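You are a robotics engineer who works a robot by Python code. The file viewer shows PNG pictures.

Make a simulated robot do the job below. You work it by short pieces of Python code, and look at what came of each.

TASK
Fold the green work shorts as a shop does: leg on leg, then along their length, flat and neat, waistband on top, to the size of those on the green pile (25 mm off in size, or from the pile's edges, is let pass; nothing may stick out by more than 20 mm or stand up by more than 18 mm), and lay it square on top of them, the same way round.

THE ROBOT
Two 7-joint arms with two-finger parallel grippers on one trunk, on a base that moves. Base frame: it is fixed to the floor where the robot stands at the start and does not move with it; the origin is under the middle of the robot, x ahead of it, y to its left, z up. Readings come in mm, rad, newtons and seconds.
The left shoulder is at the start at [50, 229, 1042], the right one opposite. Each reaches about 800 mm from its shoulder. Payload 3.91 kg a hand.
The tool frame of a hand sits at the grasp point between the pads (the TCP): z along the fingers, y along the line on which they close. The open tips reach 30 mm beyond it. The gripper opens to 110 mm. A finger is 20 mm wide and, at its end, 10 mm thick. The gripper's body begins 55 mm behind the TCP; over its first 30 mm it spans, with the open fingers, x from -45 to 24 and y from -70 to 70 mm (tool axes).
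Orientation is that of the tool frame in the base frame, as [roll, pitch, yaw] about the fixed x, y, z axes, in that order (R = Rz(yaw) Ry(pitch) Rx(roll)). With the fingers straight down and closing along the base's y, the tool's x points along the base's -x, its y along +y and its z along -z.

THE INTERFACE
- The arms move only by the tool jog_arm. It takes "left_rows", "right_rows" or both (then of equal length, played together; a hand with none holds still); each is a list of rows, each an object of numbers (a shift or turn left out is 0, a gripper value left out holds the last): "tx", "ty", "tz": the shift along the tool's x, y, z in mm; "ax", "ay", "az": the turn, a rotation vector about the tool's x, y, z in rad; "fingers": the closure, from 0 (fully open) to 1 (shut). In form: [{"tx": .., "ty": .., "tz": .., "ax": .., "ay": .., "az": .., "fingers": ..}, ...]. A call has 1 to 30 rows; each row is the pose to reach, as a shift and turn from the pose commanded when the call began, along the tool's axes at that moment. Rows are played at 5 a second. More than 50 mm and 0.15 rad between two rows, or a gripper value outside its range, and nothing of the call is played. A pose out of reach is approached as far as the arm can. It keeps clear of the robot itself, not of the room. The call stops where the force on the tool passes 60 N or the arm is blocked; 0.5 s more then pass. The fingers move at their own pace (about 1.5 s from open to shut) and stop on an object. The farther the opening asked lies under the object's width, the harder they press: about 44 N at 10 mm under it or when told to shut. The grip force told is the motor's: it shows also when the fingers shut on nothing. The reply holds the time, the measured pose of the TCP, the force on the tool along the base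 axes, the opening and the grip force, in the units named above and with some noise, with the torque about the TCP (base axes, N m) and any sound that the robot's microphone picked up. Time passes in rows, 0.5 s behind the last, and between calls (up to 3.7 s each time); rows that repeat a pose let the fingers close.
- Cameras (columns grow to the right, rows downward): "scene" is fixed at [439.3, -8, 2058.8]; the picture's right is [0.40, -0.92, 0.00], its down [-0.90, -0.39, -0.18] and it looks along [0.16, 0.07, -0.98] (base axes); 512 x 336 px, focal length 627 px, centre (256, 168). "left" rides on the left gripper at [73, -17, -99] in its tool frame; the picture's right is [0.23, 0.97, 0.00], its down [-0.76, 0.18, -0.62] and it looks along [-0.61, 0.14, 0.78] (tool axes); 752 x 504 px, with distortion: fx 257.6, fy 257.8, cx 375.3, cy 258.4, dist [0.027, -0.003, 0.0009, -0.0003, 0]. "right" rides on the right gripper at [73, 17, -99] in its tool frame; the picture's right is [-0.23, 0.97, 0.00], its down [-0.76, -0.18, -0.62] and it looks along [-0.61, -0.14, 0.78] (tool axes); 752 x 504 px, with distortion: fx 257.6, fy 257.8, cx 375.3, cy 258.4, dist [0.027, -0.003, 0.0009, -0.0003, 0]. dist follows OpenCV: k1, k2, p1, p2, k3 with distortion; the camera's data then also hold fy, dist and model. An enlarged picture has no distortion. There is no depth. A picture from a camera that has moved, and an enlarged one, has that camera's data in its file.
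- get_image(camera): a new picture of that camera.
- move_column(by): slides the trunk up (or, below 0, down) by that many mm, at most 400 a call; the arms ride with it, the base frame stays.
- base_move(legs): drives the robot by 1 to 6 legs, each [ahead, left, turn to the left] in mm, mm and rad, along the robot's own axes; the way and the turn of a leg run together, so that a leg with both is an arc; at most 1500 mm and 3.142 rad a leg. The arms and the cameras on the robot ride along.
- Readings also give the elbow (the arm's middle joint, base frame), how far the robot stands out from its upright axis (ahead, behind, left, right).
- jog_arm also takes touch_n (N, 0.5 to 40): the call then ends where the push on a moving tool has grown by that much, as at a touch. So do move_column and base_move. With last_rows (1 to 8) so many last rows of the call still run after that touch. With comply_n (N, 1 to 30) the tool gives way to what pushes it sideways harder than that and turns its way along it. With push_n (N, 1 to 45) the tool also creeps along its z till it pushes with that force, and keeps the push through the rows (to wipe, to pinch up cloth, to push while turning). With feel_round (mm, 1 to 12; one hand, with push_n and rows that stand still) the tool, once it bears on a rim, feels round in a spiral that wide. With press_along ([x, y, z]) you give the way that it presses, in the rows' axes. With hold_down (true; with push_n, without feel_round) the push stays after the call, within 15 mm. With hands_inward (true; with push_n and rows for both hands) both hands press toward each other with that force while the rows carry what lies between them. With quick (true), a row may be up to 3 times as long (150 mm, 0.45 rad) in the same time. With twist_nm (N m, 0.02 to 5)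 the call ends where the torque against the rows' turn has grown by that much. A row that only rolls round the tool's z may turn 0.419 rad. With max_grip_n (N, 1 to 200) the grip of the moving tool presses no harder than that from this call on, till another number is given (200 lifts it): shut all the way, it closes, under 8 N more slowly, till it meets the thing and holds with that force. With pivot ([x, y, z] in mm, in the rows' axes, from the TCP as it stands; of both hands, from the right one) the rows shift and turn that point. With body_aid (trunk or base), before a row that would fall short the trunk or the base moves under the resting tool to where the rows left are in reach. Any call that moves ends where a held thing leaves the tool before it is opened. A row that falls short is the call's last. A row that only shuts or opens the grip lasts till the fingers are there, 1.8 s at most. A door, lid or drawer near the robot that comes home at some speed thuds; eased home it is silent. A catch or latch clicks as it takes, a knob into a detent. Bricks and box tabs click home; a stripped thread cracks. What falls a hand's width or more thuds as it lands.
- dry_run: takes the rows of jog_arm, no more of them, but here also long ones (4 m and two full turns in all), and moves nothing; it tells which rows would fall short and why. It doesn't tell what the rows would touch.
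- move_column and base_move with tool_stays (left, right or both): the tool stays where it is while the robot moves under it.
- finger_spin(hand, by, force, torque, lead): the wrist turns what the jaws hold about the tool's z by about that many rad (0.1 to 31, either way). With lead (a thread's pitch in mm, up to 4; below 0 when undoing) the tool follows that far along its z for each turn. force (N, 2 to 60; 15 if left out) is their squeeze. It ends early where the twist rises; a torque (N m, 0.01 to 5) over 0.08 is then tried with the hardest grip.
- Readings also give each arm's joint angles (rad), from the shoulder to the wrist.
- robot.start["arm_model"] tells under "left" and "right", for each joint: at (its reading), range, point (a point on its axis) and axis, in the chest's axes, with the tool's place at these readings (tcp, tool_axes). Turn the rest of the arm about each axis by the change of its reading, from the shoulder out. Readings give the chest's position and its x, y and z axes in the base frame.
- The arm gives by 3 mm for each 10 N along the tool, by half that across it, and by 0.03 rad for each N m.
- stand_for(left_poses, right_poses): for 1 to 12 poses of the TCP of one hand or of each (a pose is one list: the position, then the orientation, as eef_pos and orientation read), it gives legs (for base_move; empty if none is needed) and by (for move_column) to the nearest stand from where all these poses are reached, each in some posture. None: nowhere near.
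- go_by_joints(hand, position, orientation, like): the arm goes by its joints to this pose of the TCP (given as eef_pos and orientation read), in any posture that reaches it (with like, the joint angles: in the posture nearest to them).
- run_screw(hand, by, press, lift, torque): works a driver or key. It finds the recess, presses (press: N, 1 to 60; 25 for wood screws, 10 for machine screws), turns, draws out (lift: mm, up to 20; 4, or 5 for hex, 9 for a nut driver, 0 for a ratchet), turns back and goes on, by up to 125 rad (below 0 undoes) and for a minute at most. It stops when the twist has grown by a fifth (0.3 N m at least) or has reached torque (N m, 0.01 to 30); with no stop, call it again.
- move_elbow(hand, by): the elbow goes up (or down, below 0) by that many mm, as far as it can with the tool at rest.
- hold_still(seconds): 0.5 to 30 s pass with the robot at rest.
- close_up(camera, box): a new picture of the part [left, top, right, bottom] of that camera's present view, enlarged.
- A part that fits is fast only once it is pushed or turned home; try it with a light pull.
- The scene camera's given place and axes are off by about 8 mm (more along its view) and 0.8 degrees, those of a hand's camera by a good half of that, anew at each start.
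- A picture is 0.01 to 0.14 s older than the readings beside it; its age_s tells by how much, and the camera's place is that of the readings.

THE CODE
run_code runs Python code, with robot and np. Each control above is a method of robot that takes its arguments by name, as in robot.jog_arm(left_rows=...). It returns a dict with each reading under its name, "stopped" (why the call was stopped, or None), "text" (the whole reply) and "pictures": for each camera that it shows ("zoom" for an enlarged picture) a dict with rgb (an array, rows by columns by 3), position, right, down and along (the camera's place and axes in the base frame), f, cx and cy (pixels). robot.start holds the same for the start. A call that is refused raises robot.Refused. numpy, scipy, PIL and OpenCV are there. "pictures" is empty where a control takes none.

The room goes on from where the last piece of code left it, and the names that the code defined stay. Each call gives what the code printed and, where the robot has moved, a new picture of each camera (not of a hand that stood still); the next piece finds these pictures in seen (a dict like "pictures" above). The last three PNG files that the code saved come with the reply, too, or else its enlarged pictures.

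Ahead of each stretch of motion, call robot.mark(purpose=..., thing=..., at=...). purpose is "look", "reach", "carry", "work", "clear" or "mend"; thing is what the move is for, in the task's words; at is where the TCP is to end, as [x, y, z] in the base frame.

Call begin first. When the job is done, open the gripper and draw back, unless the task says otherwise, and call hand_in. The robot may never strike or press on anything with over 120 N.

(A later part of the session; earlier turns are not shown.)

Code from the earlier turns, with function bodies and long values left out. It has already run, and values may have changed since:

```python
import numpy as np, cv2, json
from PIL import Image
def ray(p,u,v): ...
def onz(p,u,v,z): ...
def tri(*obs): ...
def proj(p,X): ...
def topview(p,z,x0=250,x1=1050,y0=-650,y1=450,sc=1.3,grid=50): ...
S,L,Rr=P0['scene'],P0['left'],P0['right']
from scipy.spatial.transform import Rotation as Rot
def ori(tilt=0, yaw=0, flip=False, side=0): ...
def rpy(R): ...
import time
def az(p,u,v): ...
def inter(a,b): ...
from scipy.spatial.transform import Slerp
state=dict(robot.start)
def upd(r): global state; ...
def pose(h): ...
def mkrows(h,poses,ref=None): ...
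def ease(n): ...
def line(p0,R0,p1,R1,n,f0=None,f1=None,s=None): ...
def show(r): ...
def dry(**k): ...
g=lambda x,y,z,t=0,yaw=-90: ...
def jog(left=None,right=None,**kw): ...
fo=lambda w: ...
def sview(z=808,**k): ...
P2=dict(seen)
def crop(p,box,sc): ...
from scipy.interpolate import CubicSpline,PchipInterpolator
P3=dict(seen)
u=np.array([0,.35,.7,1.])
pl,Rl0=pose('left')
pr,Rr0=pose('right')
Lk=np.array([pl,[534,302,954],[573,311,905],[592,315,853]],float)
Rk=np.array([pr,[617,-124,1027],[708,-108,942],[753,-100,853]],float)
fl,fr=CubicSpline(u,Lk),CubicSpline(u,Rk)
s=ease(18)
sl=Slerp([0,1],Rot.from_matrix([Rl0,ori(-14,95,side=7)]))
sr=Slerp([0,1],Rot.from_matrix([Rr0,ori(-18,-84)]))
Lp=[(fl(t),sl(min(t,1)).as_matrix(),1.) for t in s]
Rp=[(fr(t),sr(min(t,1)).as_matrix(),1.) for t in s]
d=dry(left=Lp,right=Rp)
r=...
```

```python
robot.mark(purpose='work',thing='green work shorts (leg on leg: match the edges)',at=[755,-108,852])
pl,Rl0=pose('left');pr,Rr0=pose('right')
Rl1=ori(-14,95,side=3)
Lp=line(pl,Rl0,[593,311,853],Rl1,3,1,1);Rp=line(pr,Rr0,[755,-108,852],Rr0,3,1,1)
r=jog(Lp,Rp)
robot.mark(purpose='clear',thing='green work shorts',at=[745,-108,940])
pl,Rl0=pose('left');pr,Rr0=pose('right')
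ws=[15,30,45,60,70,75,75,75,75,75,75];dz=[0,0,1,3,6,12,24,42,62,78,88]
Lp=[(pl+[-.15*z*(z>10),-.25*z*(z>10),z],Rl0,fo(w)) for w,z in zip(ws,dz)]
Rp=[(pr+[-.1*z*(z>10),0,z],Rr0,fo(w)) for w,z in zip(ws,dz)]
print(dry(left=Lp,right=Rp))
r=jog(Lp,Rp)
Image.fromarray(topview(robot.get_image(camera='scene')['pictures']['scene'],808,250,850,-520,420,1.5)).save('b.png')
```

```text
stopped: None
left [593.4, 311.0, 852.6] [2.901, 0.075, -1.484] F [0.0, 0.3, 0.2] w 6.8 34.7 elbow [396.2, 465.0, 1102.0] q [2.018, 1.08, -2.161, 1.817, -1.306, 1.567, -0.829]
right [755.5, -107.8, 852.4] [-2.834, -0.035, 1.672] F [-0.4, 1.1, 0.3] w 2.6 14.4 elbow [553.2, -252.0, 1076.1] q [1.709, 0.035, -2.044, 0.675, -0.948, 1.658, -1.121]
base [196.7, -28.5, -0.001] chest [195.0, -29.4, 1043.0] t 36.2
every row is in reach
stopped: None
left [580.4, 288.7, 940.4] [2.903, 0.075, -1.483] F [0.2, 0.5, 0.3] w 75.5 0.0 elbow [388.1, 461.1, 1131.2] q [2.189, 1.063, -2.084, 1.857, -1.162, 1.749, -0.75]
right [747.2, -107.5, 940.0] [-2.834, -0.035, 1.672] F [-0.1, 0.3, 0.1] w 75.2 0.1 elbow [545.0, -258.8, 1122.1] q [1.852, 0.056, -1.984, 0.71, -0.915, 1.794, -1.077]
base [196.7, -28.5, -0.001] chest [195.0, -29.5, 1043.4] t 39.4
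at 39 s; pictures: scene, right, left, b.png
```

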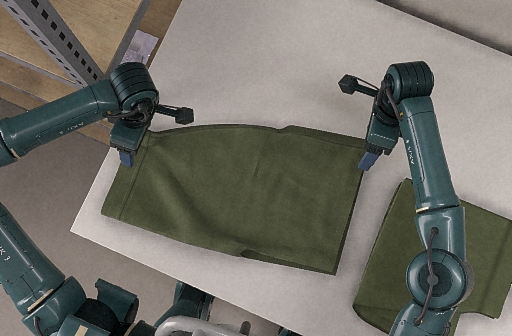

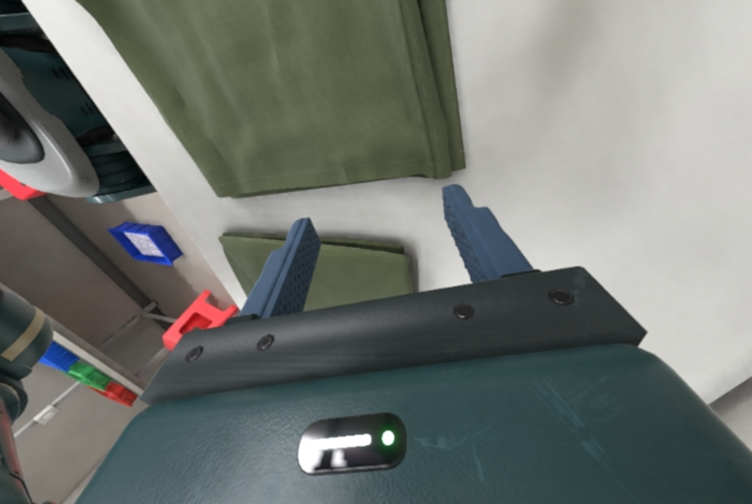

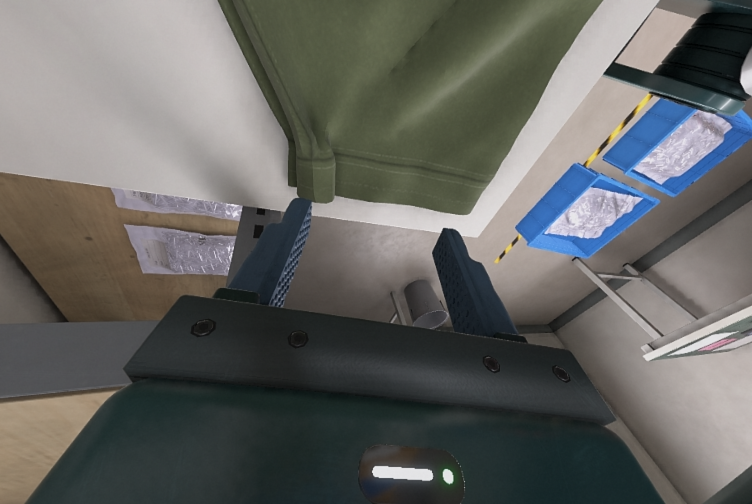

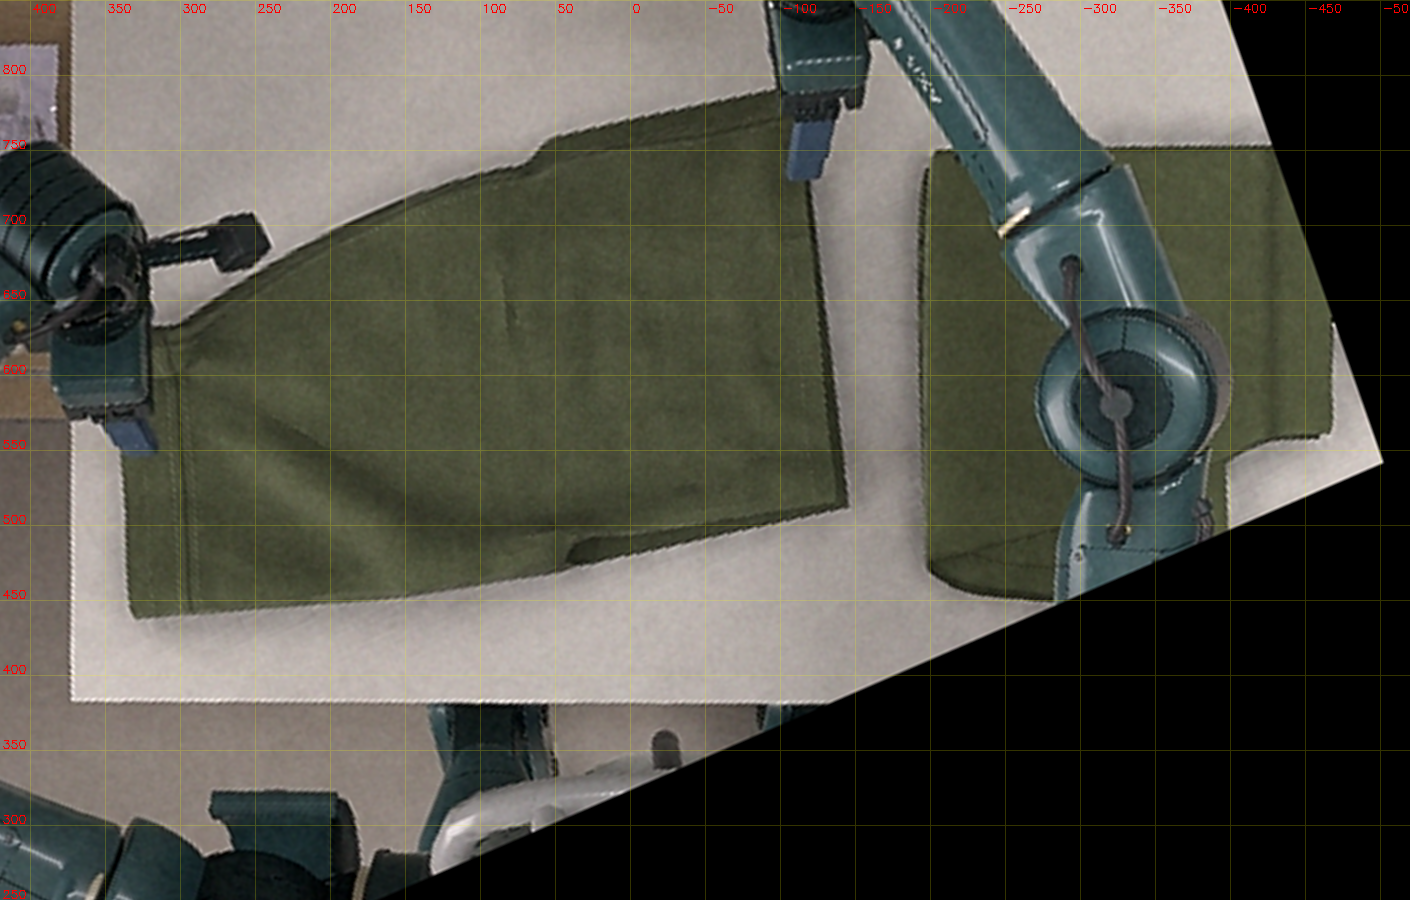

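```python
P4=dict(seen)
def cu(cam,box): return robot.close_up(camera=cam,box=box)['pictures']['zoom']
z1=cu('left',[200,0,620,260]);z2=cu('right',[130,0,500,230]);z3=cu('scene',[90,100,390,290])
z4=cu('left',[260,110,380,220]);z5=cu('right',[380,110,490,200])
Image.fromarray(np.hstack([np.vstack([z1['rgb'],z2['rgb']]),np.vstack([z4['rgb'],z5['rgb']])])).save('a.png')
Image.fromarray(z3['rgb']).resize((1280,840),Image.LANCZOS).save('b.png')
```

```text
at 39 s; pictures: a.png, b.png
```

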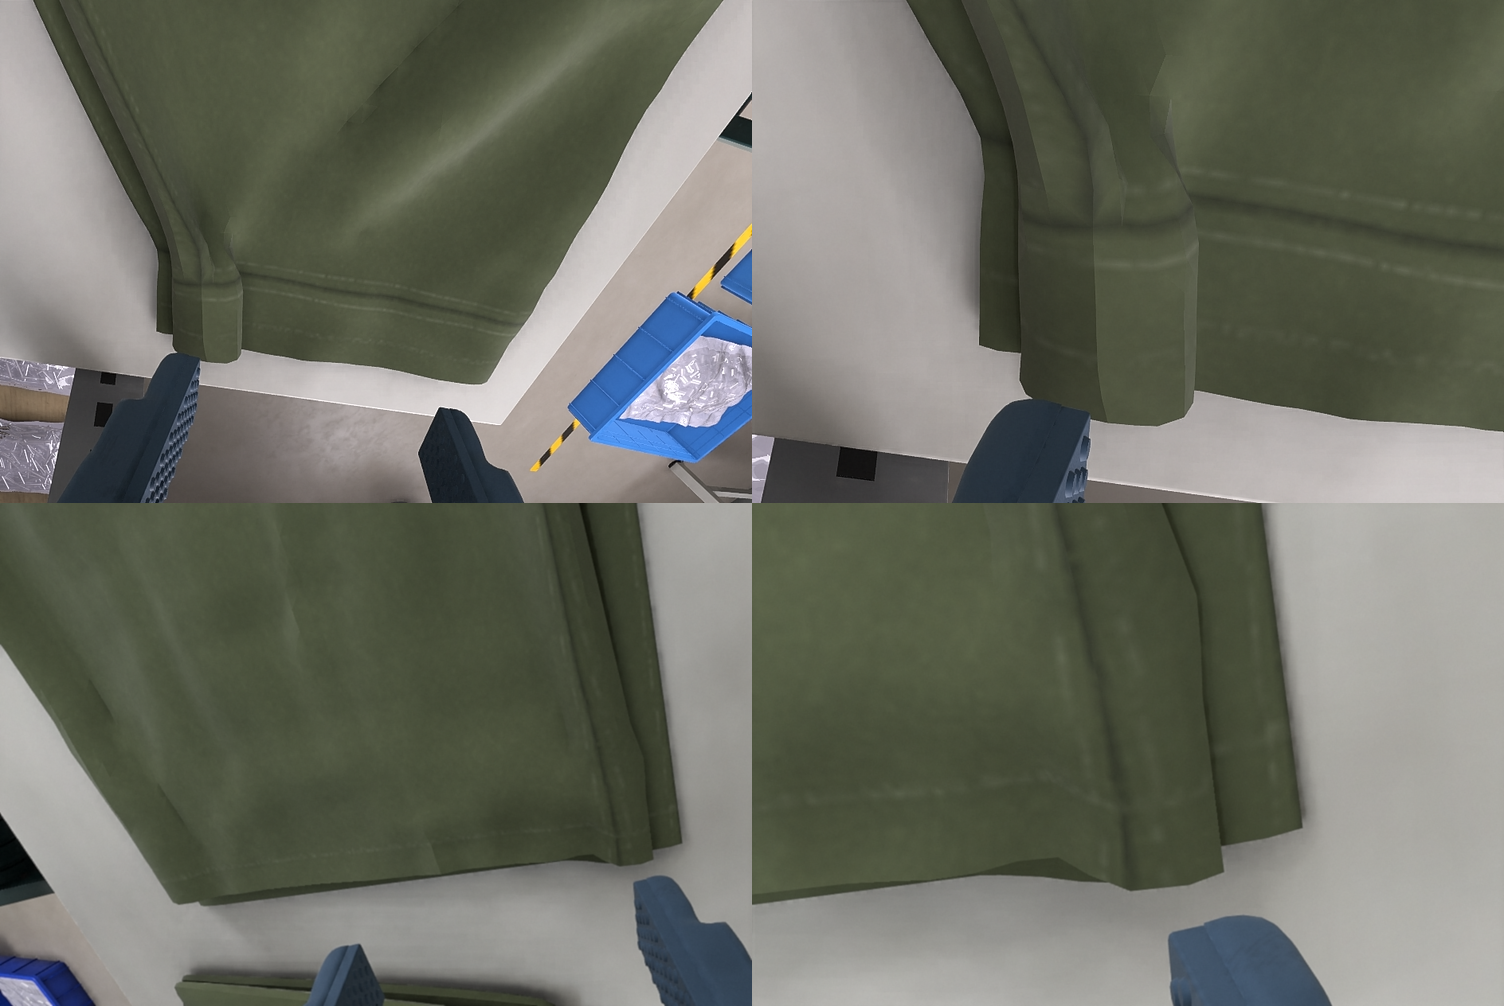

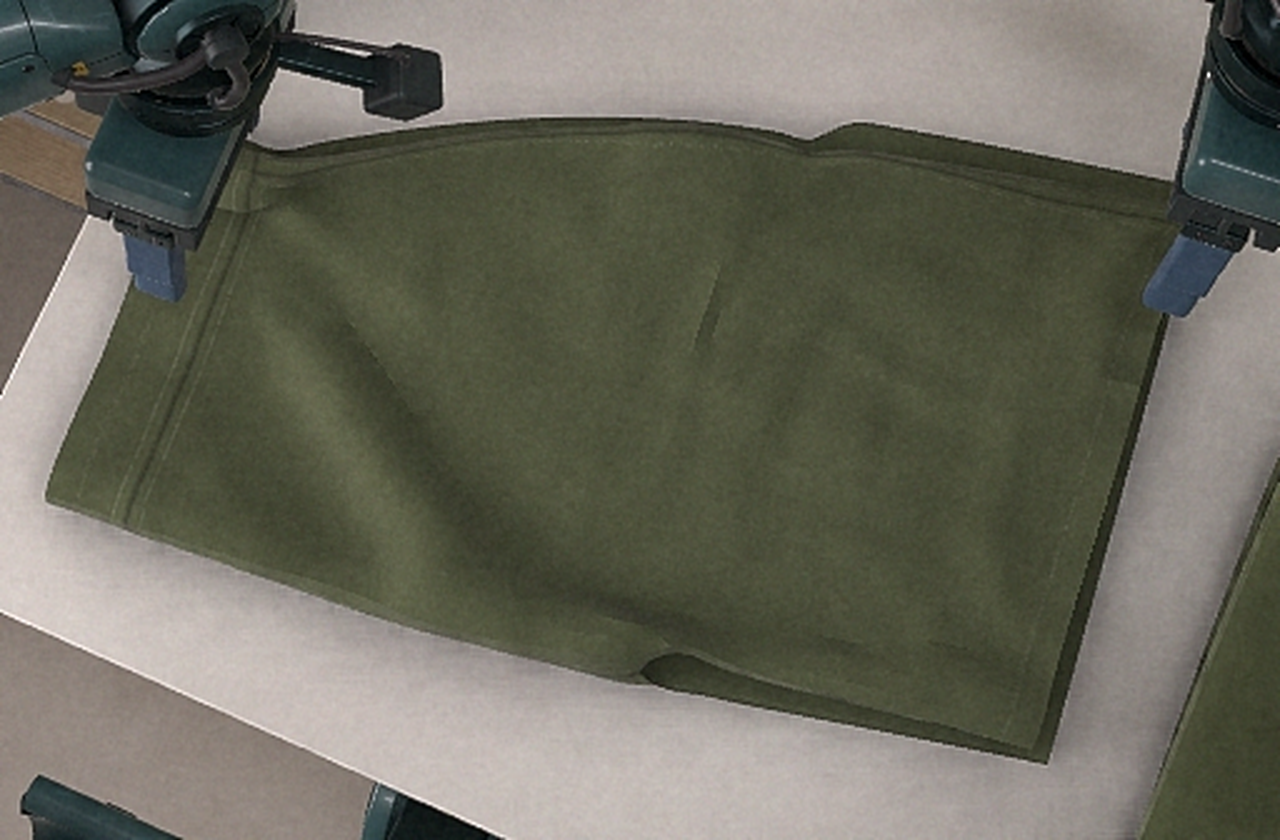

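```python
z6=cu('right',[200,210,440,330])
Image.fromarray(z6['rgb']).save('a.png')
im=Image.new('RGB',(1500,1000))
im.paste(crop(P2['right'],(540,100,752,340),4),(0,0));im.paste(crop(P3['right'],(385,120,600,300),3),(850,0))
im.save('b.png')
zs=cu('scene',[345,170,512,336]);Image.fromarray(zs['rgb']).resize((1536,1008),Image.LANCZOS).save('c.png')
print({k:v for k,v in zs.items() if k!='rgb'})
```

```text
{'position': array([ 439.3,   -8. , 2058.8]), 'right': array([ 0.3984, -0.9172,  0.    ]), 'down': array([-0.9026, -0.392 , -0.178 ]), 'along': array([ 0.1633,  0.0709, -0.984 ]), 'f': 1269.1, 'cx': -6.2, 'cy': -4.0, 'age_s': 0.09}
at 39 s; pictures: a.png, b.png, c.png
```

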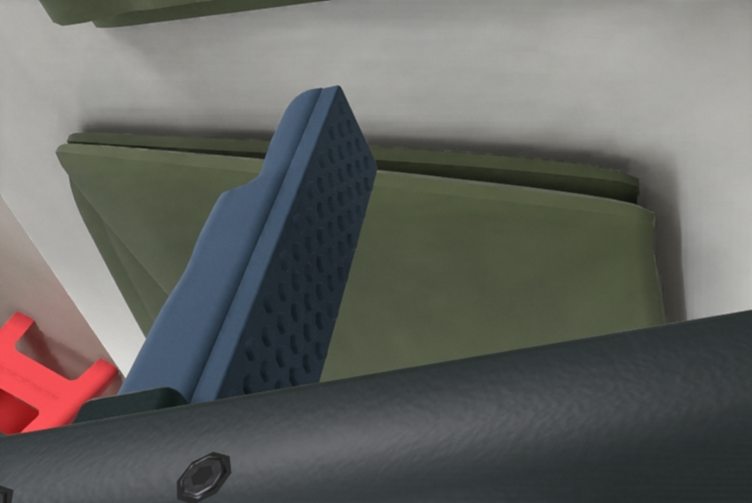

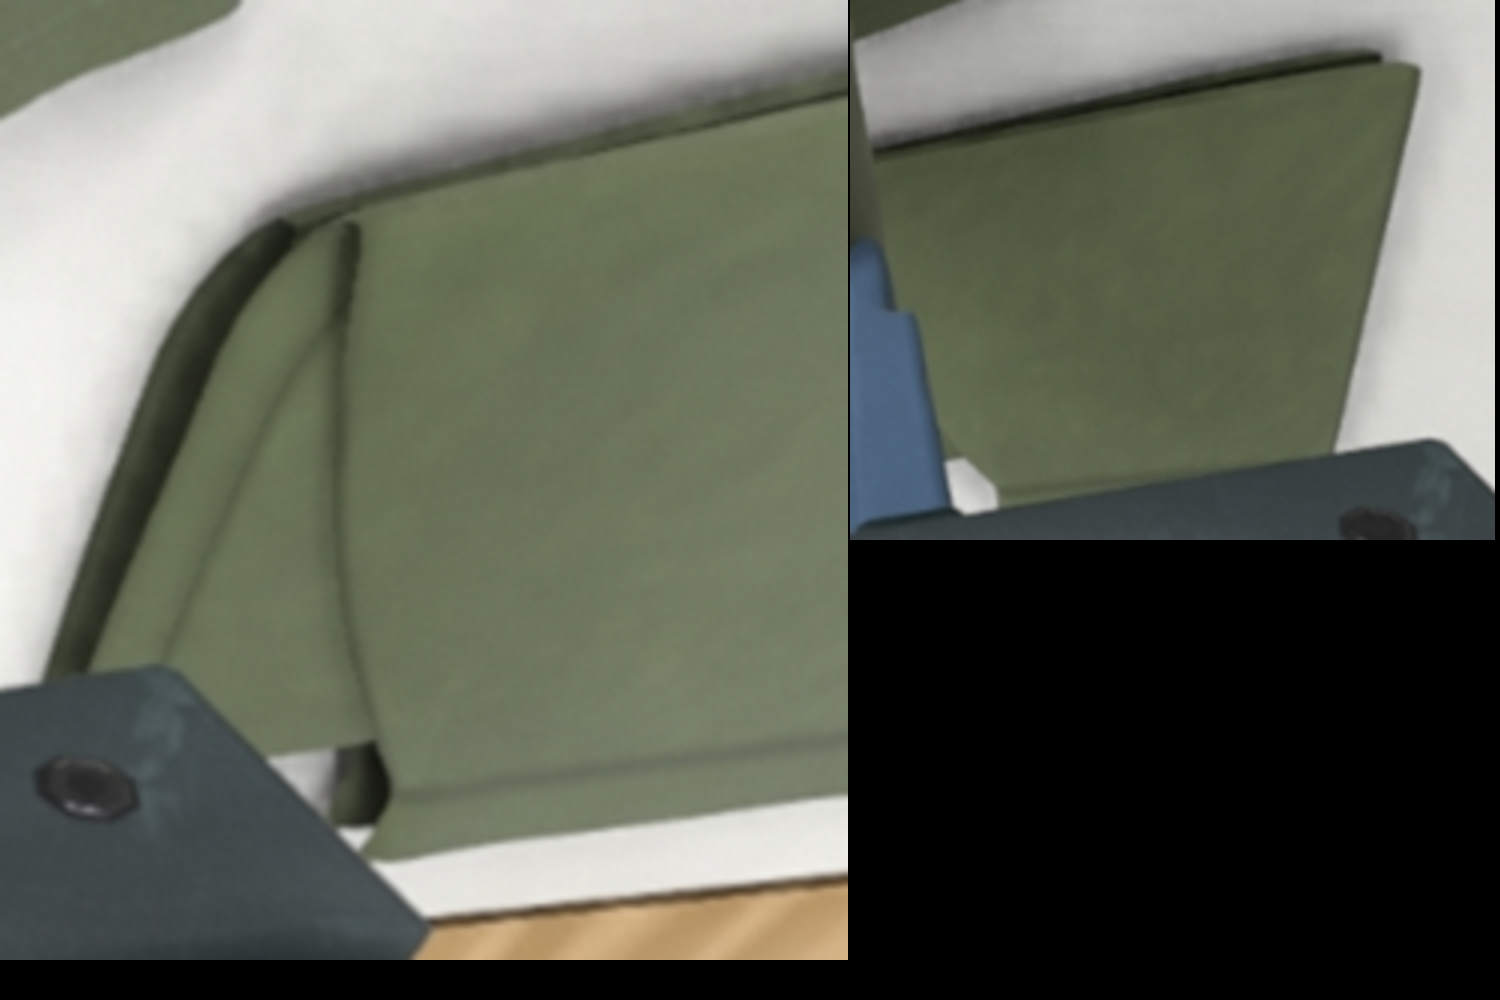

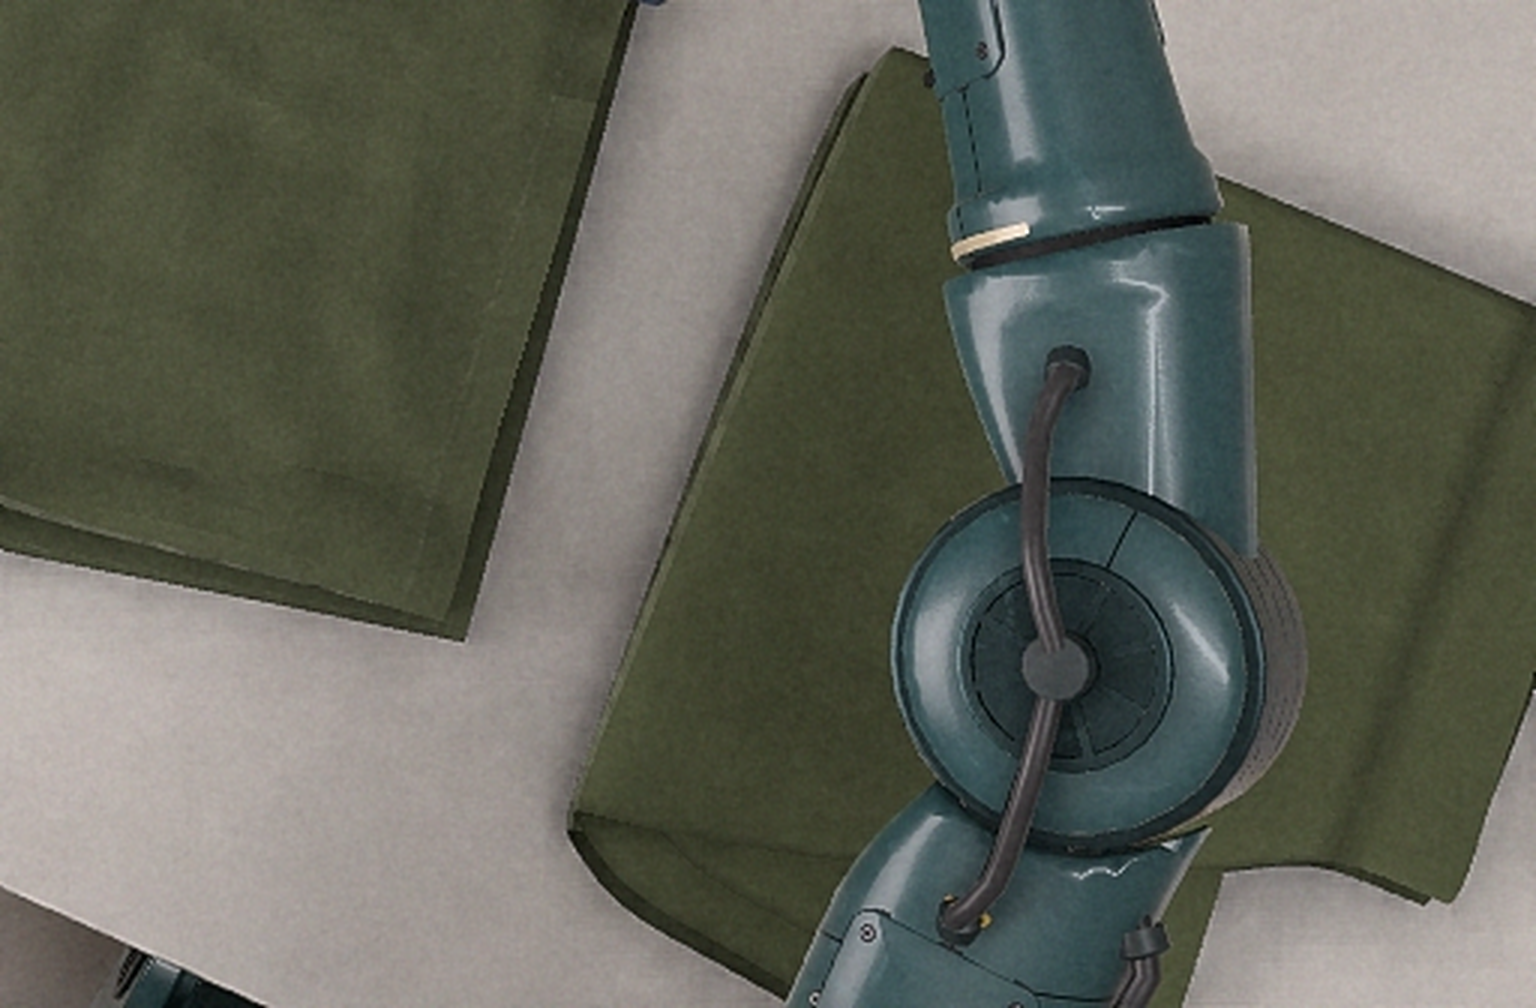

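```python
R3=P3['right'];R2=P2['right']
print('far-left top',tri((z6,654,212),(R3,385+(1418-850)/3,120+68/3)))
print('near-left top',tri((z6,58,152),(R2,540+345/4,100+222/4)),tri((z6,58,152),(R2,540+345/4,100+222/4),(Rr,343,228)))
print('far-left lower',tri((z6,638,182),(R3,385+(1380-850)/3,120+55/3)))
print('near-left lower',tri((z6,69,138),(R2,540+285/4,100+222/4)))
print('waist near corner top',tri((R2,540+362/4,100+853/4),(zs,1458/3,900/3)))
for z in (835,840,845):
    print(z,'scene FL',onz(zs,890/3,47/3,z).round(),'NL',onz(zs,572/3,815/3,z).round(),'waist',onz(zs,1458/3,900/3,z).round(),onz(zs,1533/3,675/3,z).round(),'far',onz(zs,1533/3,305/3,z).round(),'hem',onz(zs,1220/3,880/3,z-10).round())
    print('   R2 waist',onz(R2,540+362/4,100+853/4,z).round(),onz(R2,540+845/4,100+795/4,z).round(),'hem',onz(R2,540+300/4,100+750/4,z-10).round(),'R3 far',onz(R3,385+(1418-850)/3,120+68/3,z).round(),onz(R3,385+(1335-850)/3,120+450/3,z).round())
Image.fromarray(topview(S,842,400,800,-520,-150,2.5,25)).save('a.png')
Image.fromarray(topview(Rr,835,400,800,-520,-150,2.5,25)).save('b.png')
Image.fromarray(topview(z3,815,400,820,-180,370,2.5,25)).save('c.png')
```

```text
far-left top (array([ 735.3, -205.5,  821.7]), [0.8, 0.8])
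near-left top (array([ 469. , -204.4,  819.1]), [1.2, 1.2]) (array([ 469.2, -203.2,  819.1]), [2.1, 0.7, 2.0])
far-left lower (array([ 726.8, -202.7,  808.6]), [0.1, 0.1])
near-left lower (array([ 463.6, -205.9,  807.7]), [0.4, 0.4])
waist near corner top (array([ 560.8, -467.6,  817.1]), [2.0, 2.0])
835 scene FL [ 742. -199.  835.] NL [ 474. -195.  835.] waist [ 560. -459.  835.] [ 635. -458.  835.] far [ 746. -419.  835.] hem [ 537. -392.  825.]
   R2 waist [ 539. -442.  835.] [ 678. -442.  835.] hem [ 511. -392.  825.] R3 far [ 729. -201.  835.] [ 734. -405.  835.]
840 scene FL [ 741. -198.  840.] NL [ 474. -195.  840.] waist [ 560. -458.  840.] [ 635. -456.  840.] far [ 745. -417.  840.] hem [ 537. -391.  830.]
   R2 waist [ 533. -434.  840.] [ 669. -434.  840.] hem [ 506. -386.  830.] R3 far [ 727. -199.  840.] [ 731. -400.  840.]
845 scene FL [ 740. -198.  845.] NL [ 474. -194.  845.] waist [ 559. -456.  845.] [ 634. -454.  845.] far [ 744. -416.  845.] hem [ 536. -389.  835.]
   R2 waist [ 527. -427.  845.] [ 660. -426.  845.] hem [ 501. -380.  835.] R3 far [ 724. -197.  845.] [ 729. -395.  845.]
at 39 s; pictures: a.png, b.png, c.png
```

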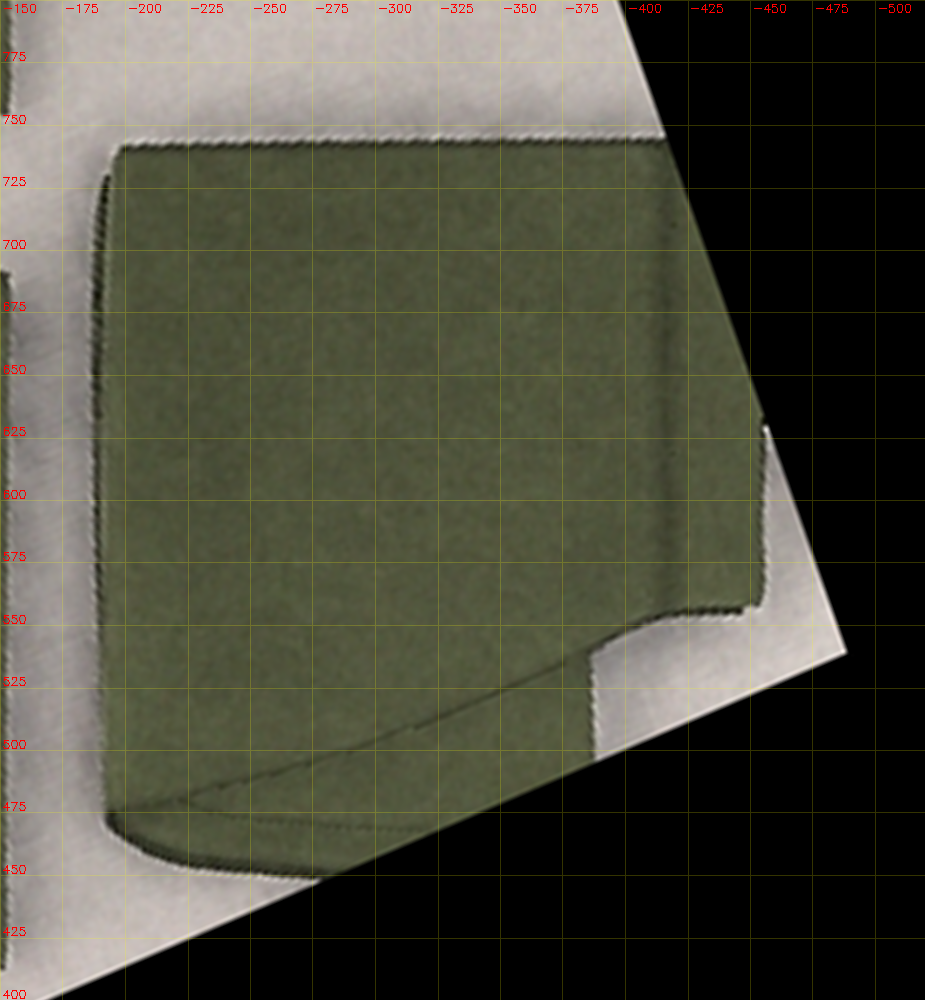

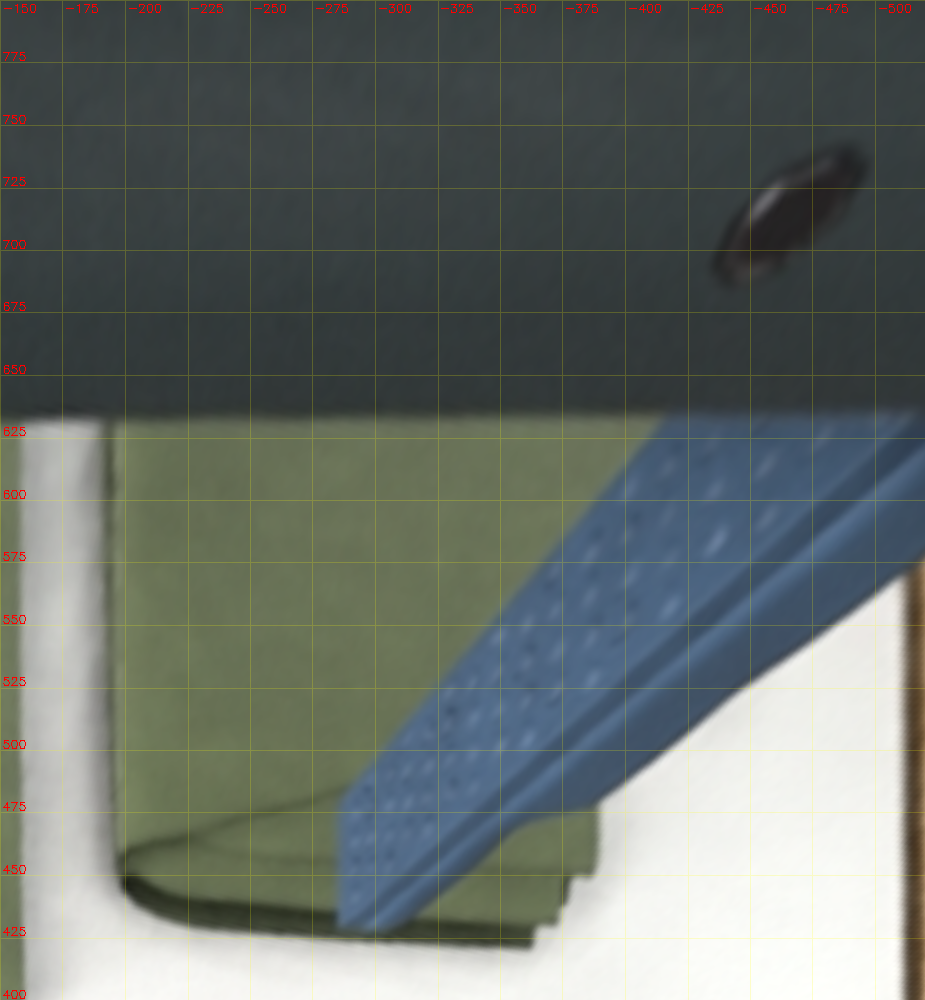

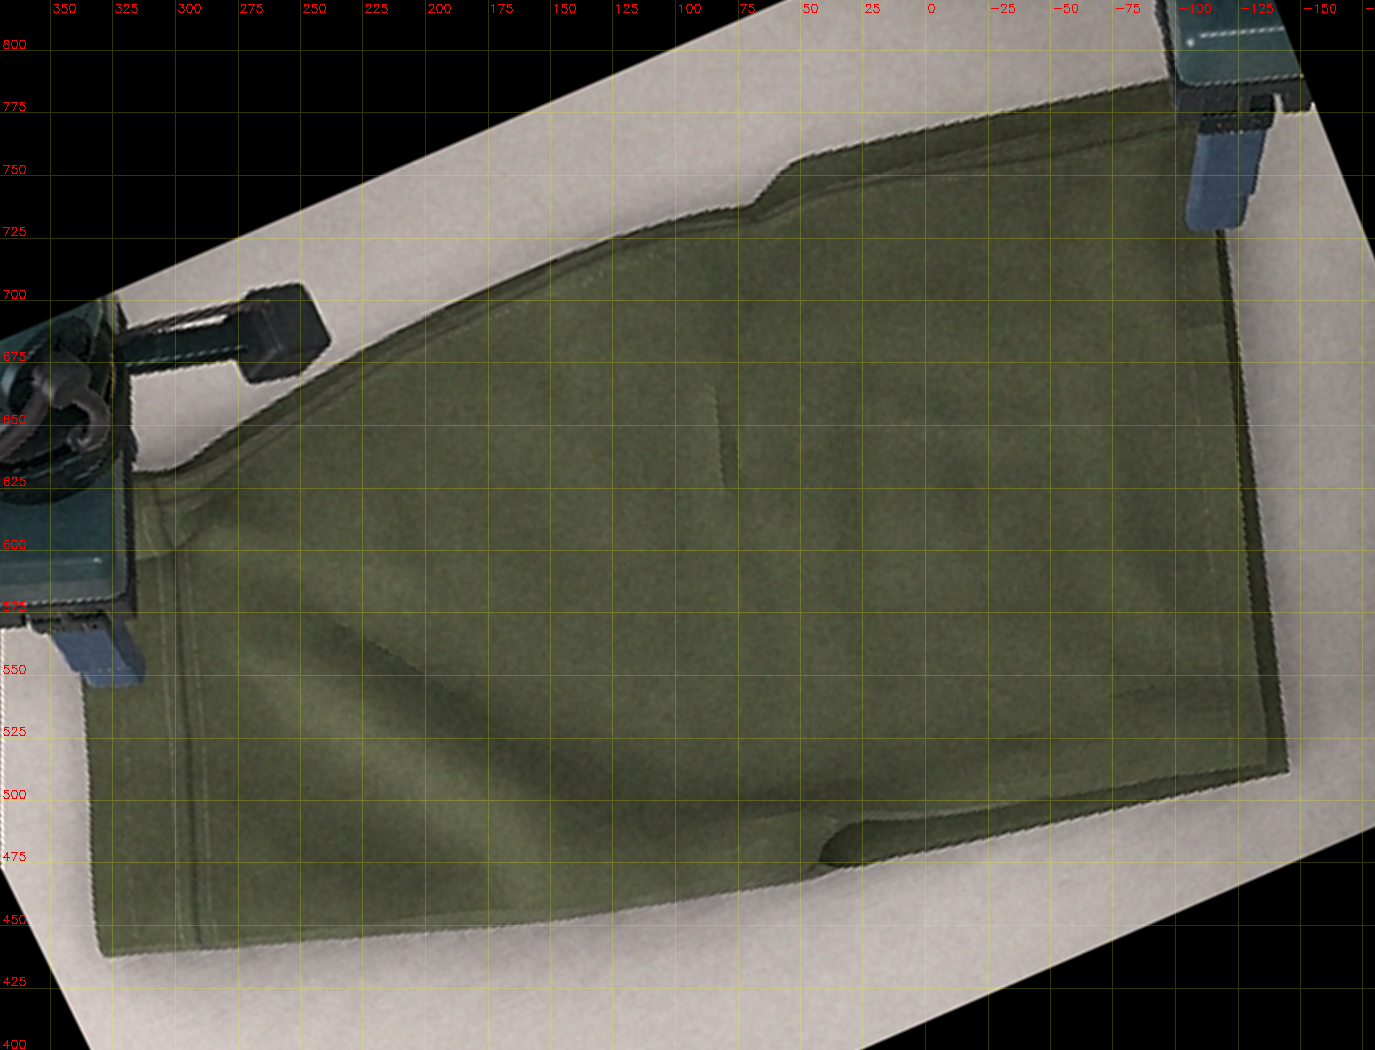

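```python
Rz=lambda d:Rot.from_euler('z',d,degrees=True).as_matrix()
Rx=lambda d:Rot.from_euler('x',d,degrees=True).as_matrix()
SEP=210.;TL,TR=13,7
def pair(C,psi,phi=0,f=1.,sep=None):
    sep=SEP if sep is None else sep
    M=Rx(-phi)@Rz(psi);C=np.array(C,float);out=[]
    for sg,R in((-1,ori(TL,180)),(1,ori(-TR,0))):
        Rw=M@R;tip=C+sg*M[:,0]*sep/2;out.append((tip-30*Rw[:,2],Rw,f))
    return out
def emu(pp,base,dz):
    # pose as it would stand to the present trunk, were the base at (x,y,deg) and the trunk dz higher
    cx,cy=state['chest position'][:2];M=Rz(-base[2]);out=[]
    for p,R,f in pp: out.append((M@(p-[base[0],base[1],dz])+[cx,cy,0],M@R,f))
    return out
C0=np.array([598.5,67.,808])
b0=(195,-29.5,0)
for b1,dz in (((170,-250,-30),130),((150,-270,-35),130),((195,-300,-15),130)):
    seq=[pair(C0+[0,0,55],5.6),pair(C0,5.6),pair(C0+[0,0,70],5.6)]
    seq+=[emu(pair([590,55,1085],5.6),b0,dz),emu(pair([570,10,1120],-30),b0,dz),emu(pair([560,-40,1120],-60),b0,dz),emu(pair([560,-80,1120],-90),b0,dz),emu(pair([560,-100,1120],-120),b0,dz)]
    seq+=[emu(pair([598,-470,1110],-170,10),b1,dz),emu(pair([598,-475,1085],-180,25),b1,dz)]
    seq+=[emu(pair([598,y,z],-180,ph),b1,dz) for y,z,ph in((-400,1020,30),(-330,950,35),(-270,885,42),(-232,838,50),(-190,880,50))]
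    print(b1,dry(left=[s[0] for s in seq],right=[s[1] for s in seq]))
    if b1[2]==-30:
        ps=[pair([598,y,z],-180,ph) for y,z,ph in((-475,1085,25),(-330,950,35),(-232,838,50))]
        print(robot.stand_for(left_poses=[list(p[0][0])+rpy(p[0][1]) for p in ps],right_poses=[list(p[1][0])+rpy(p[1][1]) for p in ps])['text'])
```

```text
(170, -250, -30) right hand would fall short: row 13, 14, 15 (row 13: joint 2, 6 at its end (1 is at the shoulder); short by 84.0 mm and 0.122 rad; no clear posture reaches the last pose from here; it does with the base -212.0 mm ahead and 212.0 to the left; with body_aid the robot looks for a place from which the rows are in reach)
legs: None
by: None
(150, -270, -35) right hand would fall short: row 12, 13, 14, 15 (row 12: joint 2, 6 at its end (1 is at the shoulder); short by 49.0 mm and 0.052 rad; no clear posture reaches the last pose from here; it does with the base -212.0 mm ahead and 212.0 to the left; with body_aid the robot looks for a place from which the rows are in reach)
(195, -300, -15) right hand would fall short: row 13, 14, 15 (row 13: joint 2, 6 at its end (1 is at the shoulder); short by 61.0 mm and 0.087 rad; no clear posture reaches the last pose from here; it does with the base 0.0 mm ahead and 200.0 to the left; with body_aid the robot looks for a place from which the rows are in reach)
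at 39 s; pictures: scene
```

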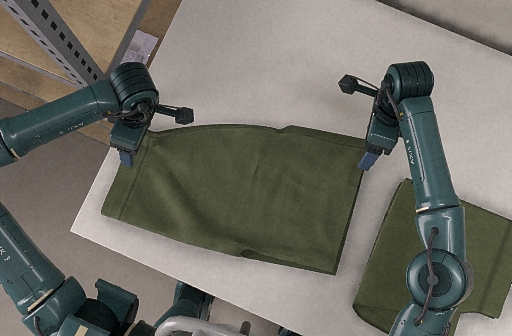

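```python
import re,itertools
def test(b1,dz,phs=(20,30,35,40,45),y0=-475):
    seq=[pair(C0+[0,0,55],5.6),pair(C0+[0,0,70],5.6)]
    seq+=[emu(pair([590,55,1085],5.6),b0,dz),emu(pair([570,10,1120],-30),b0,dz),emu(pair([560,-40,1120],-60),b0,dz),emu(pair([560,-80,1120],-90),b0,dz),emu(pair([560,-100,1120],-120),b0,dz)]
    seq+=[emu(pair([598,-430,1110],-160,10),b1,dz),emu(pair([598,y0,1085],-180,phs[0]),b1,dz)]
    seq+=[emu(pair([598,y,z],-180,ph),b1,dz) for (y,z),ph in zip(((-400,1020),(-330,950),(-270,885),(-232,838)),phs[1:])]
    seq+=[emu(pair([598,-205,875],-180,phs[-1]),b1,dz)]
    t=dry(left=[s[0] for s in seq],right=[s[1] for s in seq])
    return ' | '.join(m[0]+' '+m[1]+' '+m[2] for m in re.findall(r'(\w+) hand would fall short: ([^(]*)\(([^;]*;[^;]*)',t)) or t
t0=time.time()
for dz in (130,220):
  for b1 in itertools.product((195,),(-130,-190,-250),(0,-15,-30)):
    print(dz,b1,test(b1,dz))
print(time.time()-t0)
```

```text
130 (195, -130, 0) left row 8, 9, 10, 11  row 8: joint 2 at its end (1 is at the shoulder); short by 90.0 mm and 0.227 rad
130 (195, -130, -15) left row 8, 9, 10  row 8: the arm is stretched; short by 16.0 mm and 0.035 rad
130 (195, -130, -30) right row 13, 14  row 13: joint 2, 6 at its end (1 is at the shoulder); short by 7.0 mm and 0.017 rad
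130 (195, -190, 0) left row 8, 9, 10  row 8: joint 2 at its end (1 is at the shoulder); short by 41.0 mm and 0.122 rad
130 (195, -190, -15) left row 9  row 9: the arm is stretched; short by 27.0 mm and 0.122 rad | right row 14  row 14: joint 2, 6 at its end (1 is at the shoulder); short by 44.0 mm and 0.0 rad
130 (195, -190, -30) right row 12, 13, 14  row 12: joint 2, 6 at its end (1 is at the shoulder); short by 11.0 mm and 0.017 rad
130 (195, -250, 0) left row 9, 10  row 9: joint 2 at its end (1 is at the shoulder); short by 73.0 mm and 0.349 rad | right row 14  row 14: joint 2, 6 at its end (1 is at the shoulder); short by 18.0 mm and 0.0 rad
130 (195, -250, -15) right row 13, 14  row 13: joint 2, 6 at its end (1 is at the shoulder); short by 64.0 mm and 0.105 rad
130 (195, -250, -30) right row 12, 13, 14  row 12: joint 2, 6 at its end (1 is at the shoulder); short by 79.0 mm and 0.087 rad
220 (195, -130, 0) left row 8, 9, 10, 11  row 8: joint 2 at its end (1 is at the shoulder); short by 75.0 mm and 0.175 rad | right row 10  row 10: joint 4 at its end (1 is at the shoulder); short by 93.0 mm and 0.175 rad
220 (195, -130, -15) left row 9, 10  row 9: joint 2 at its end (1 is at the shoulder); short by 79.0 mm and 0.384 rad
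220 (195, -130, -30) right row 13, 14  row 13: the arm would meet the robot's body; short by 14.0 mm and 0.017 rad
220 (195, -190, 0) left row 8, 9, 10  row 8: joint 2 at its end (1 is at the shoulder); short by 27.0 mm and 0.07 rad
220 (195, -190, -15) left row 9  row 9: joint 2 at its end (1 is at the shoulder); short by 7.0 mm and 0.035 rad | right row 13, 14  row 13: the arm would meet the robot's body; short by 8.0 mm and 0.017 rad
220 (195, -190, -30) right row 13, 14  row 13: joint 2, 6 at its end (1 is at the shoulder); short by 66.0 mm and 0.105 rad
220 (195, -250, 0) left row 9, 10  row 9: joint 2 at its end (1 is at the shoulder); short by 51.0 mm and 0.227 rad | right row 14  row 14: the arm would meet the robot's body; short by 30.0 mm and 0.0 rad
220 (195, -250, -15) right row 13, 14  row 13: the arm would meet the robot's body; short by 58.0 mm and 0.087 rad
220 (195, -250, -30) right row 12, 13, 14  row 12: joint 2, 6 at its end (1 is at the shoulder); short by 73.0 mm and 0.087 rad
9.657612562179565
at 39 s; pictures: scene
```

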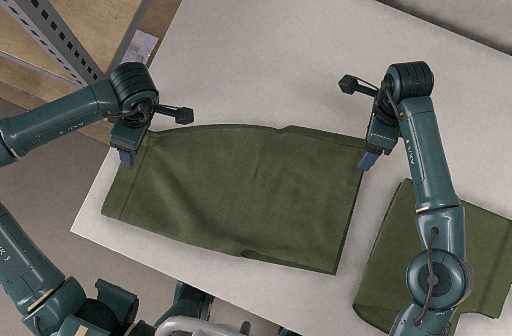

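```python
for dz in (130,180):
  for b1 in itertools.product((195,160),(-30,-70,-110),(-28,-38,-48)):
    print(dz,b1,test(b1,dz)[:150])
```

```text
130 (195, -30, -28) left row 8, 9, 10  row 8: the arm is stretched; short by 39.0 mm and 0.052 rad
130 (195, -30, -38) left row 9, 10  row 9: the arm is stretched; short by 71.0 mm and 0.349 rad
130 (195, -30, -48) left row 9  row 9: the arm is stretched; short by 4.0 mm and 0.017 rad | right row 14  row 14: joint 2, 6 at its end (1 is at the shoulder); short by 
130 (195, -70, -28) left row 8, 9, 10  row 8: the arm is stretched; short by 6.0 mm and 0.0 rad
130 (195, -70, -38) left row 9  row 9: the arm is stretched; short by 18.0 mm and 0.087 rad | right row 14  row 14: joint 2, 6 at its end (1 is at the shoulder); short by
130 (195, -70, -48) right row 13, 14  row 13: joint 2, 6 at its end (1 is at the shoulder); short by 22.0 mm and 0.035 rad
130 (195, -110, -28) left row 9  row 9: the arm is stretched; short by 35.0 mm and 0.157 rad | right row 14  row 14: joint 2, 6 at its end (1 is at the shoulder); short by
130 (195, -110, -38) right row 13, 14  row 13: joint 2, 6 at its end (1 is at the shoulder); short by 22.0 mm and 0.035 rad
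130 (195, -110, -48) right row 12, 13, 14  row 12: joint 2, 6 at its end (1 is at the shoulder); short by 8.0 mm and 0.017 rad
130 (160, -30, -28) left row 8, 9, 10  row 8: the arm is stretched; short by 64.0 mm and 0.07 rad
130 (160, -30, -38) left row 8, 9, 10  row 8: the arm is stretched; short by 21.0 mm and 0.017 rad
130 (160, -30, -48) left row 9  row 9: joint 4 at its end (1 is at the shoulder); short by 38.0 mm and 0.157 rad | right row 14  row 14: joint 2, 6 at its end (1 is at th
130 (160, -70, -28) left row 8, 9, 10  row 8: the arm is stretched; short by 32.0 mm and 0.035 rad
130 (160, -70, -38) left row 9  row 9: the arm is stretched; short by 57.0 mm and 0.279 rad | right row 14  row 14: joint 2, 6 at its end (1 is at the shoulder); short by
130 (160, -70, -48) right row 13, 14  row 13: joint 2, 6 at its end (1 is at the shoulder); short by 37.0 mm and 0.07 rad
130 (160, -110, -28) left row 9, 10  row 9: the arm is stretched; short by 80.0 mm and 0.384 rad | right row 14  row 14: joint 2, 6 at its end (1 is at the shoulder); shor
130 (160, -110, -38) left row 9  row 9: the arm is stretched; short by 6.0 mm and 0.035 rad | right row 13, 14  row 13: joint 2, 6 at its end (1 is at the shoulder); short
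130 (160, -110, -48) right row 12, 13, 14  row 12: joint 2, 6 at its end (1 is at the shoulder); short by 24.0 mm and 0.017 rad
180 (195, -30, -28) left row 8, 9, 10  row 8: the arm is stretched; short by 28.0 mm and 0.035 rad
180 (195, -30, -38) left row 9, 10  row 9: joint 4 at its end (1 is at the shoulder); short by 55.0 mm and 0.244 rad
180 (195, -30, -48) every row is in reach
180 (195, -70, -28) left row 9, 10  row 9: the arm is stretched; short by 71.0 mm and 0.349 rad
180 (195, -70, -38) left row 9  row 9: the arm is stretched; short by 6.0 mm and 0.035 rad | right row 14  row 14: joint 2, 6 at its end (1 is at the shoulder); short by 
180 (195, -70, -48) right row 13, 14  row 13: the arm would meet the robot's body; short by 22.0 mm and 0.035 rad
180 (195, -110, -28) left row 9  row 9: the arm is stretched; short by 22.0 mm and 0.105 rad | right row 14  row 14: joint 2, 6 at its end (1 is at the shoulder); short by
180 (195, -110, -38) right row 13, 14  row 13: the arm would meet the robot's body; short by 16.0 mm and 0.017 rad
180 (195, -110, -48) right row 13, 14  row 13: joint 2, 6 at its end (1 is at the shoulder); short by 58.0 mm and 0.087 rad
180 (160, -30, -28) left row 8, 9, 10  row 8: the arm is stretched; short by 52.0 mm and 0.052 rad
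180 (160, -30, -38) left row 8, 9, 10  row 8: the arm is stretched; short by 9.0 mm and 0.0 rad
180 (160, -30, -48) left row 9  row 9: the arm is stretched; short by 25.0 mm and 0.122 rad | right row 13, 14  row 13: the arm would meet the robot's body; short by 8.0 
180 (160, -70, -28) left row 8, 9, 10  row 8: the arm is stretched; short by 21.0 mm and 0.017 rad
180 (160, -70, -38) left row 9  row 9: the arm is stretched; short by 42.0 mm and 0.192 rad | right row 14  row 14: joint 2, 6 at its end (1 is at the shoulder); short by
180 (160, -70, -48) right row 13, 14  row 13: the arm would meet the robot's body; short by 43.0 mm and 0.07 rad
180 (160, -110, -28) left row 9, 10  row 9: the arm is stretched; short by 62.0 mm and 0.297 rad | right row 14  row 14: joint 2, 6 at its end (1 is at the shoulder); shor
180 (160, -110, -38) right row 13, 14  row 13: the arm would meet the robot's body; short by 29.0 mm and 0.035 rad
180 (160, -110, -48) right row 12, 13, 14  row 12: the arm would meet the robot's body; short by 20.0 mm and 0.017 rad
at 39 s; pictures: scene
```

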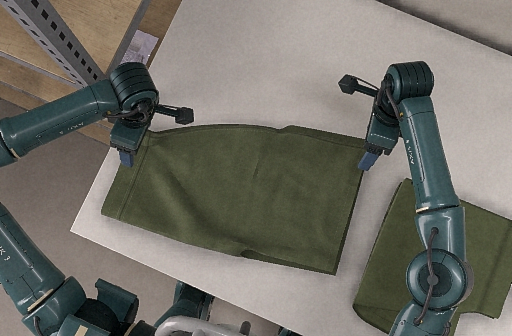

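```python
def test(b1,dz,phs=(40,40,40,40,40),y0=-460):
    seq=[pair(C0+[0,0,55],5.6),pair(C0+[0,0,70],5.6)]
    seq+=[emu(pair([590,55,1085],5.6),b0,dz),emu(pair([570,10,1120],-30),b0,dz),emu(pair([560,-40,1120],-60),b0,dz),emu(pair([560,-80,1120],-90),b0,dz),emu(pair([560,-100,1120],-120),b0,dz)]
    seq+=[emu(pair([598,-380,1105],-165,25),b1,dz),emu(pair([598,y0,1085],-180,phs[0]),b1,dz)]
    seq+=[emu(pair([598,y,z],-180,ph),b1,dz) for (y,z),ph in zip(((-385,1020),(-320,950),(-265,885),(-230,838)),phs[1:])]
    seq+=[emu(pair([598,-212,865],-180,phs[-1]),b1,dz)]
    t=dry(left=[s[0] for s in seq],right=[s[1] for s in seq])
    return ' | '.join(m[0]+' '+m[1]+' '+m[2] for m in re.findall(r'(\w+) hand would fall short: ([^(]*)\(([^;]*;[^;]*)',t)).replace(' (1 is at the shoulder)','') or t
for dz in (130,190):
  for b1 in itertools.product((195,160),(-30,-80,-130),(-20,-30,-40)):
    print(dz,b1,test(b1,dz)[:150])
```

```text
130 (195, -30, -20) left row 9, 10  row 9: joint 2, 4 at its end; short by 97.0 mm and 0.349 rad
130 (195, -30, -30) left row 9  row 9: the arm is stretched; short by 13.0 mm and 0.035 rad
130 (195, -30, -40) every row is in reach
130 (195, -80, -20) left row 9  row 9: the arm is stretched; short by 20.0 mm and 0.07 rad
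130 (195, -80, -30) every row is in reach
130 (195, -80, -40) every row is in reach
130 (195, -130, -20) every row is in reach
130 (195, -130, -30) right row 14  row 14: joint 2, 6 at its end; short by 9.0 mm and 0.0 rad
130 (195, -130, -40) right row 13, 14  row 13: joint 2, 6 at its end; short by 50.0 mm and 0.0 rad
130 (160, -30, -20) left row 8, 9, 10  row 8: the arm is stretched; short by 29.0 mm and 0.07 rad
130 (160, -30, -30) left row 9  row 9: the arm is stretched; short by 61.0 mm and 0.227 rad
130 (160, -30, -40) every row is in reach
130 (160, -80, -20) left row 9, 10  row 9: the arm is stretched; short by 77.0 mm and 0.279 rad
130 (160, -80, -30) every row is in reach
130 (160, -80, -40) right row 14  row 14: joint 2, 6 at its end; short by 10.0 mm and 0.0 rad
130 (160, -130, -20) left row 9  row 9: the arm is stretched; short by 5.0 mm and 0.017 rad
130 (160, -130, -30) right row 14  row 14: joint 2, 6 at its end; short by 16.0 mm and 0.0 rad
130 (160, -130, -40) right row 12, 13, 14  row 12: joint 2, 6 at its end; short by 10.0 mm and 0.0 rad
190 (195, -30, -20) left row 9, 10  row 9: joint 2 at its end; short by 79.0 mm and 0.279 rad
190 (195, -30, -30) left row 9  row 9: the arm is stretched; short by 5.0 mm and 0.017 rad
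190 (195, -30, -40) every row is in reach
190 (195, -80, -20) left row 9  row 9: the arm is stretched; short by 10.0 mm and 0.035 rad
190 (195, -80, -30) every row is in reach
190 (195, -80, -40) every row is in reach
190 (195, -130, -20) every row is in reach
190 (195, -130, -30) every row is in reach
190 (195, -130, -40) right row 13, 14  row 13: the arm would meet the robot's body; short by 40.0 mm and 0.0 rad
190 (160, -30, -20) left row 8, 9, 10  row 8: the arm is stretched; short by 20.0 mm and 0.052 rad
190 (160, -30, -30) left row 9  row 9: the arm is stretched; short by 47.0 mm and 0.175 rad
190 (160, -30, -40) every row is in reach
190 (160, -80, -20) left row 9, 10  row 9: joint 4 at its end; short by 61.0 mm and 0.227 rad
190 (160, -80, -30) every row is in reach
190 (160, -80, -40) right row 14  row 14: the arm would meet the robot's body; short by 32.0 mm and 0.0 rad
190 (160, -130, -20) every row is in reach
190 (160, -130, -30) right row 14  row 14: the arm would meet the robot's body; short by 23.0 mm and 0.0 rad
190 (160, -130, -40) right row 13, 14  row 13: the arm would meet the robot's body; short by 60.0 mm and 0.0 rad
at 39 s; pictures: scene
```

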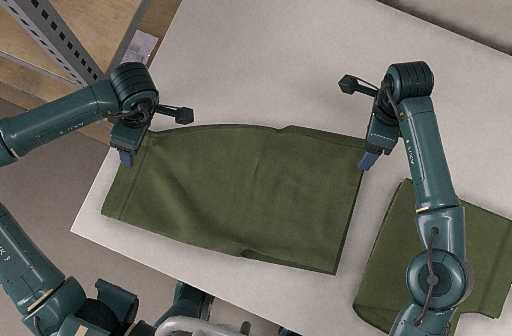

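```python
robot.mark(purpose='reach',thing='green work shorts (both ends of the cross fold line)',at=[494,57,885])
tl,tr=pair(C0+[0,0,48],5.6,f=fo(66))
Lp=line(*pose('left'),tl[0],tl[1],15,fo(75),fo(66));Rp=line(*pose('right'),tr[0],tr[1],15,fo(75),fo(66))
d=dry(left=Lp,right=Rp);print(d)
if d.startswith('every'):
    r=jog(Lp,Rp)
```

```text
every row is in reach
stopped: None
left [488.0, 56.7, 886.1] [-3.142, -0.22, 0.103] F [-0.3, 0.6, -0.2] w 66.4 0.1 elbow [473.0, 310.9, 1223.1] q [2.272, 0.426, -2.056, 2.428, -1.457, 1.093, 1.965]
right [706.1, 77.4, 885.6] [-3.136, -0.127, -3.049] F [0.1, 0.3, 0.3] w 66.2 0.2 elbow [530.0, -144.2, 1084.9] q [1.74, -0.321, -1.859, 0.621, -1.112, 1.6, -2.334]
base [196.7, -28.5, -0.001] chest [195.1, -29.4, 1042.8] t 42.9
at 43 s; pictures: scene, right, left
```

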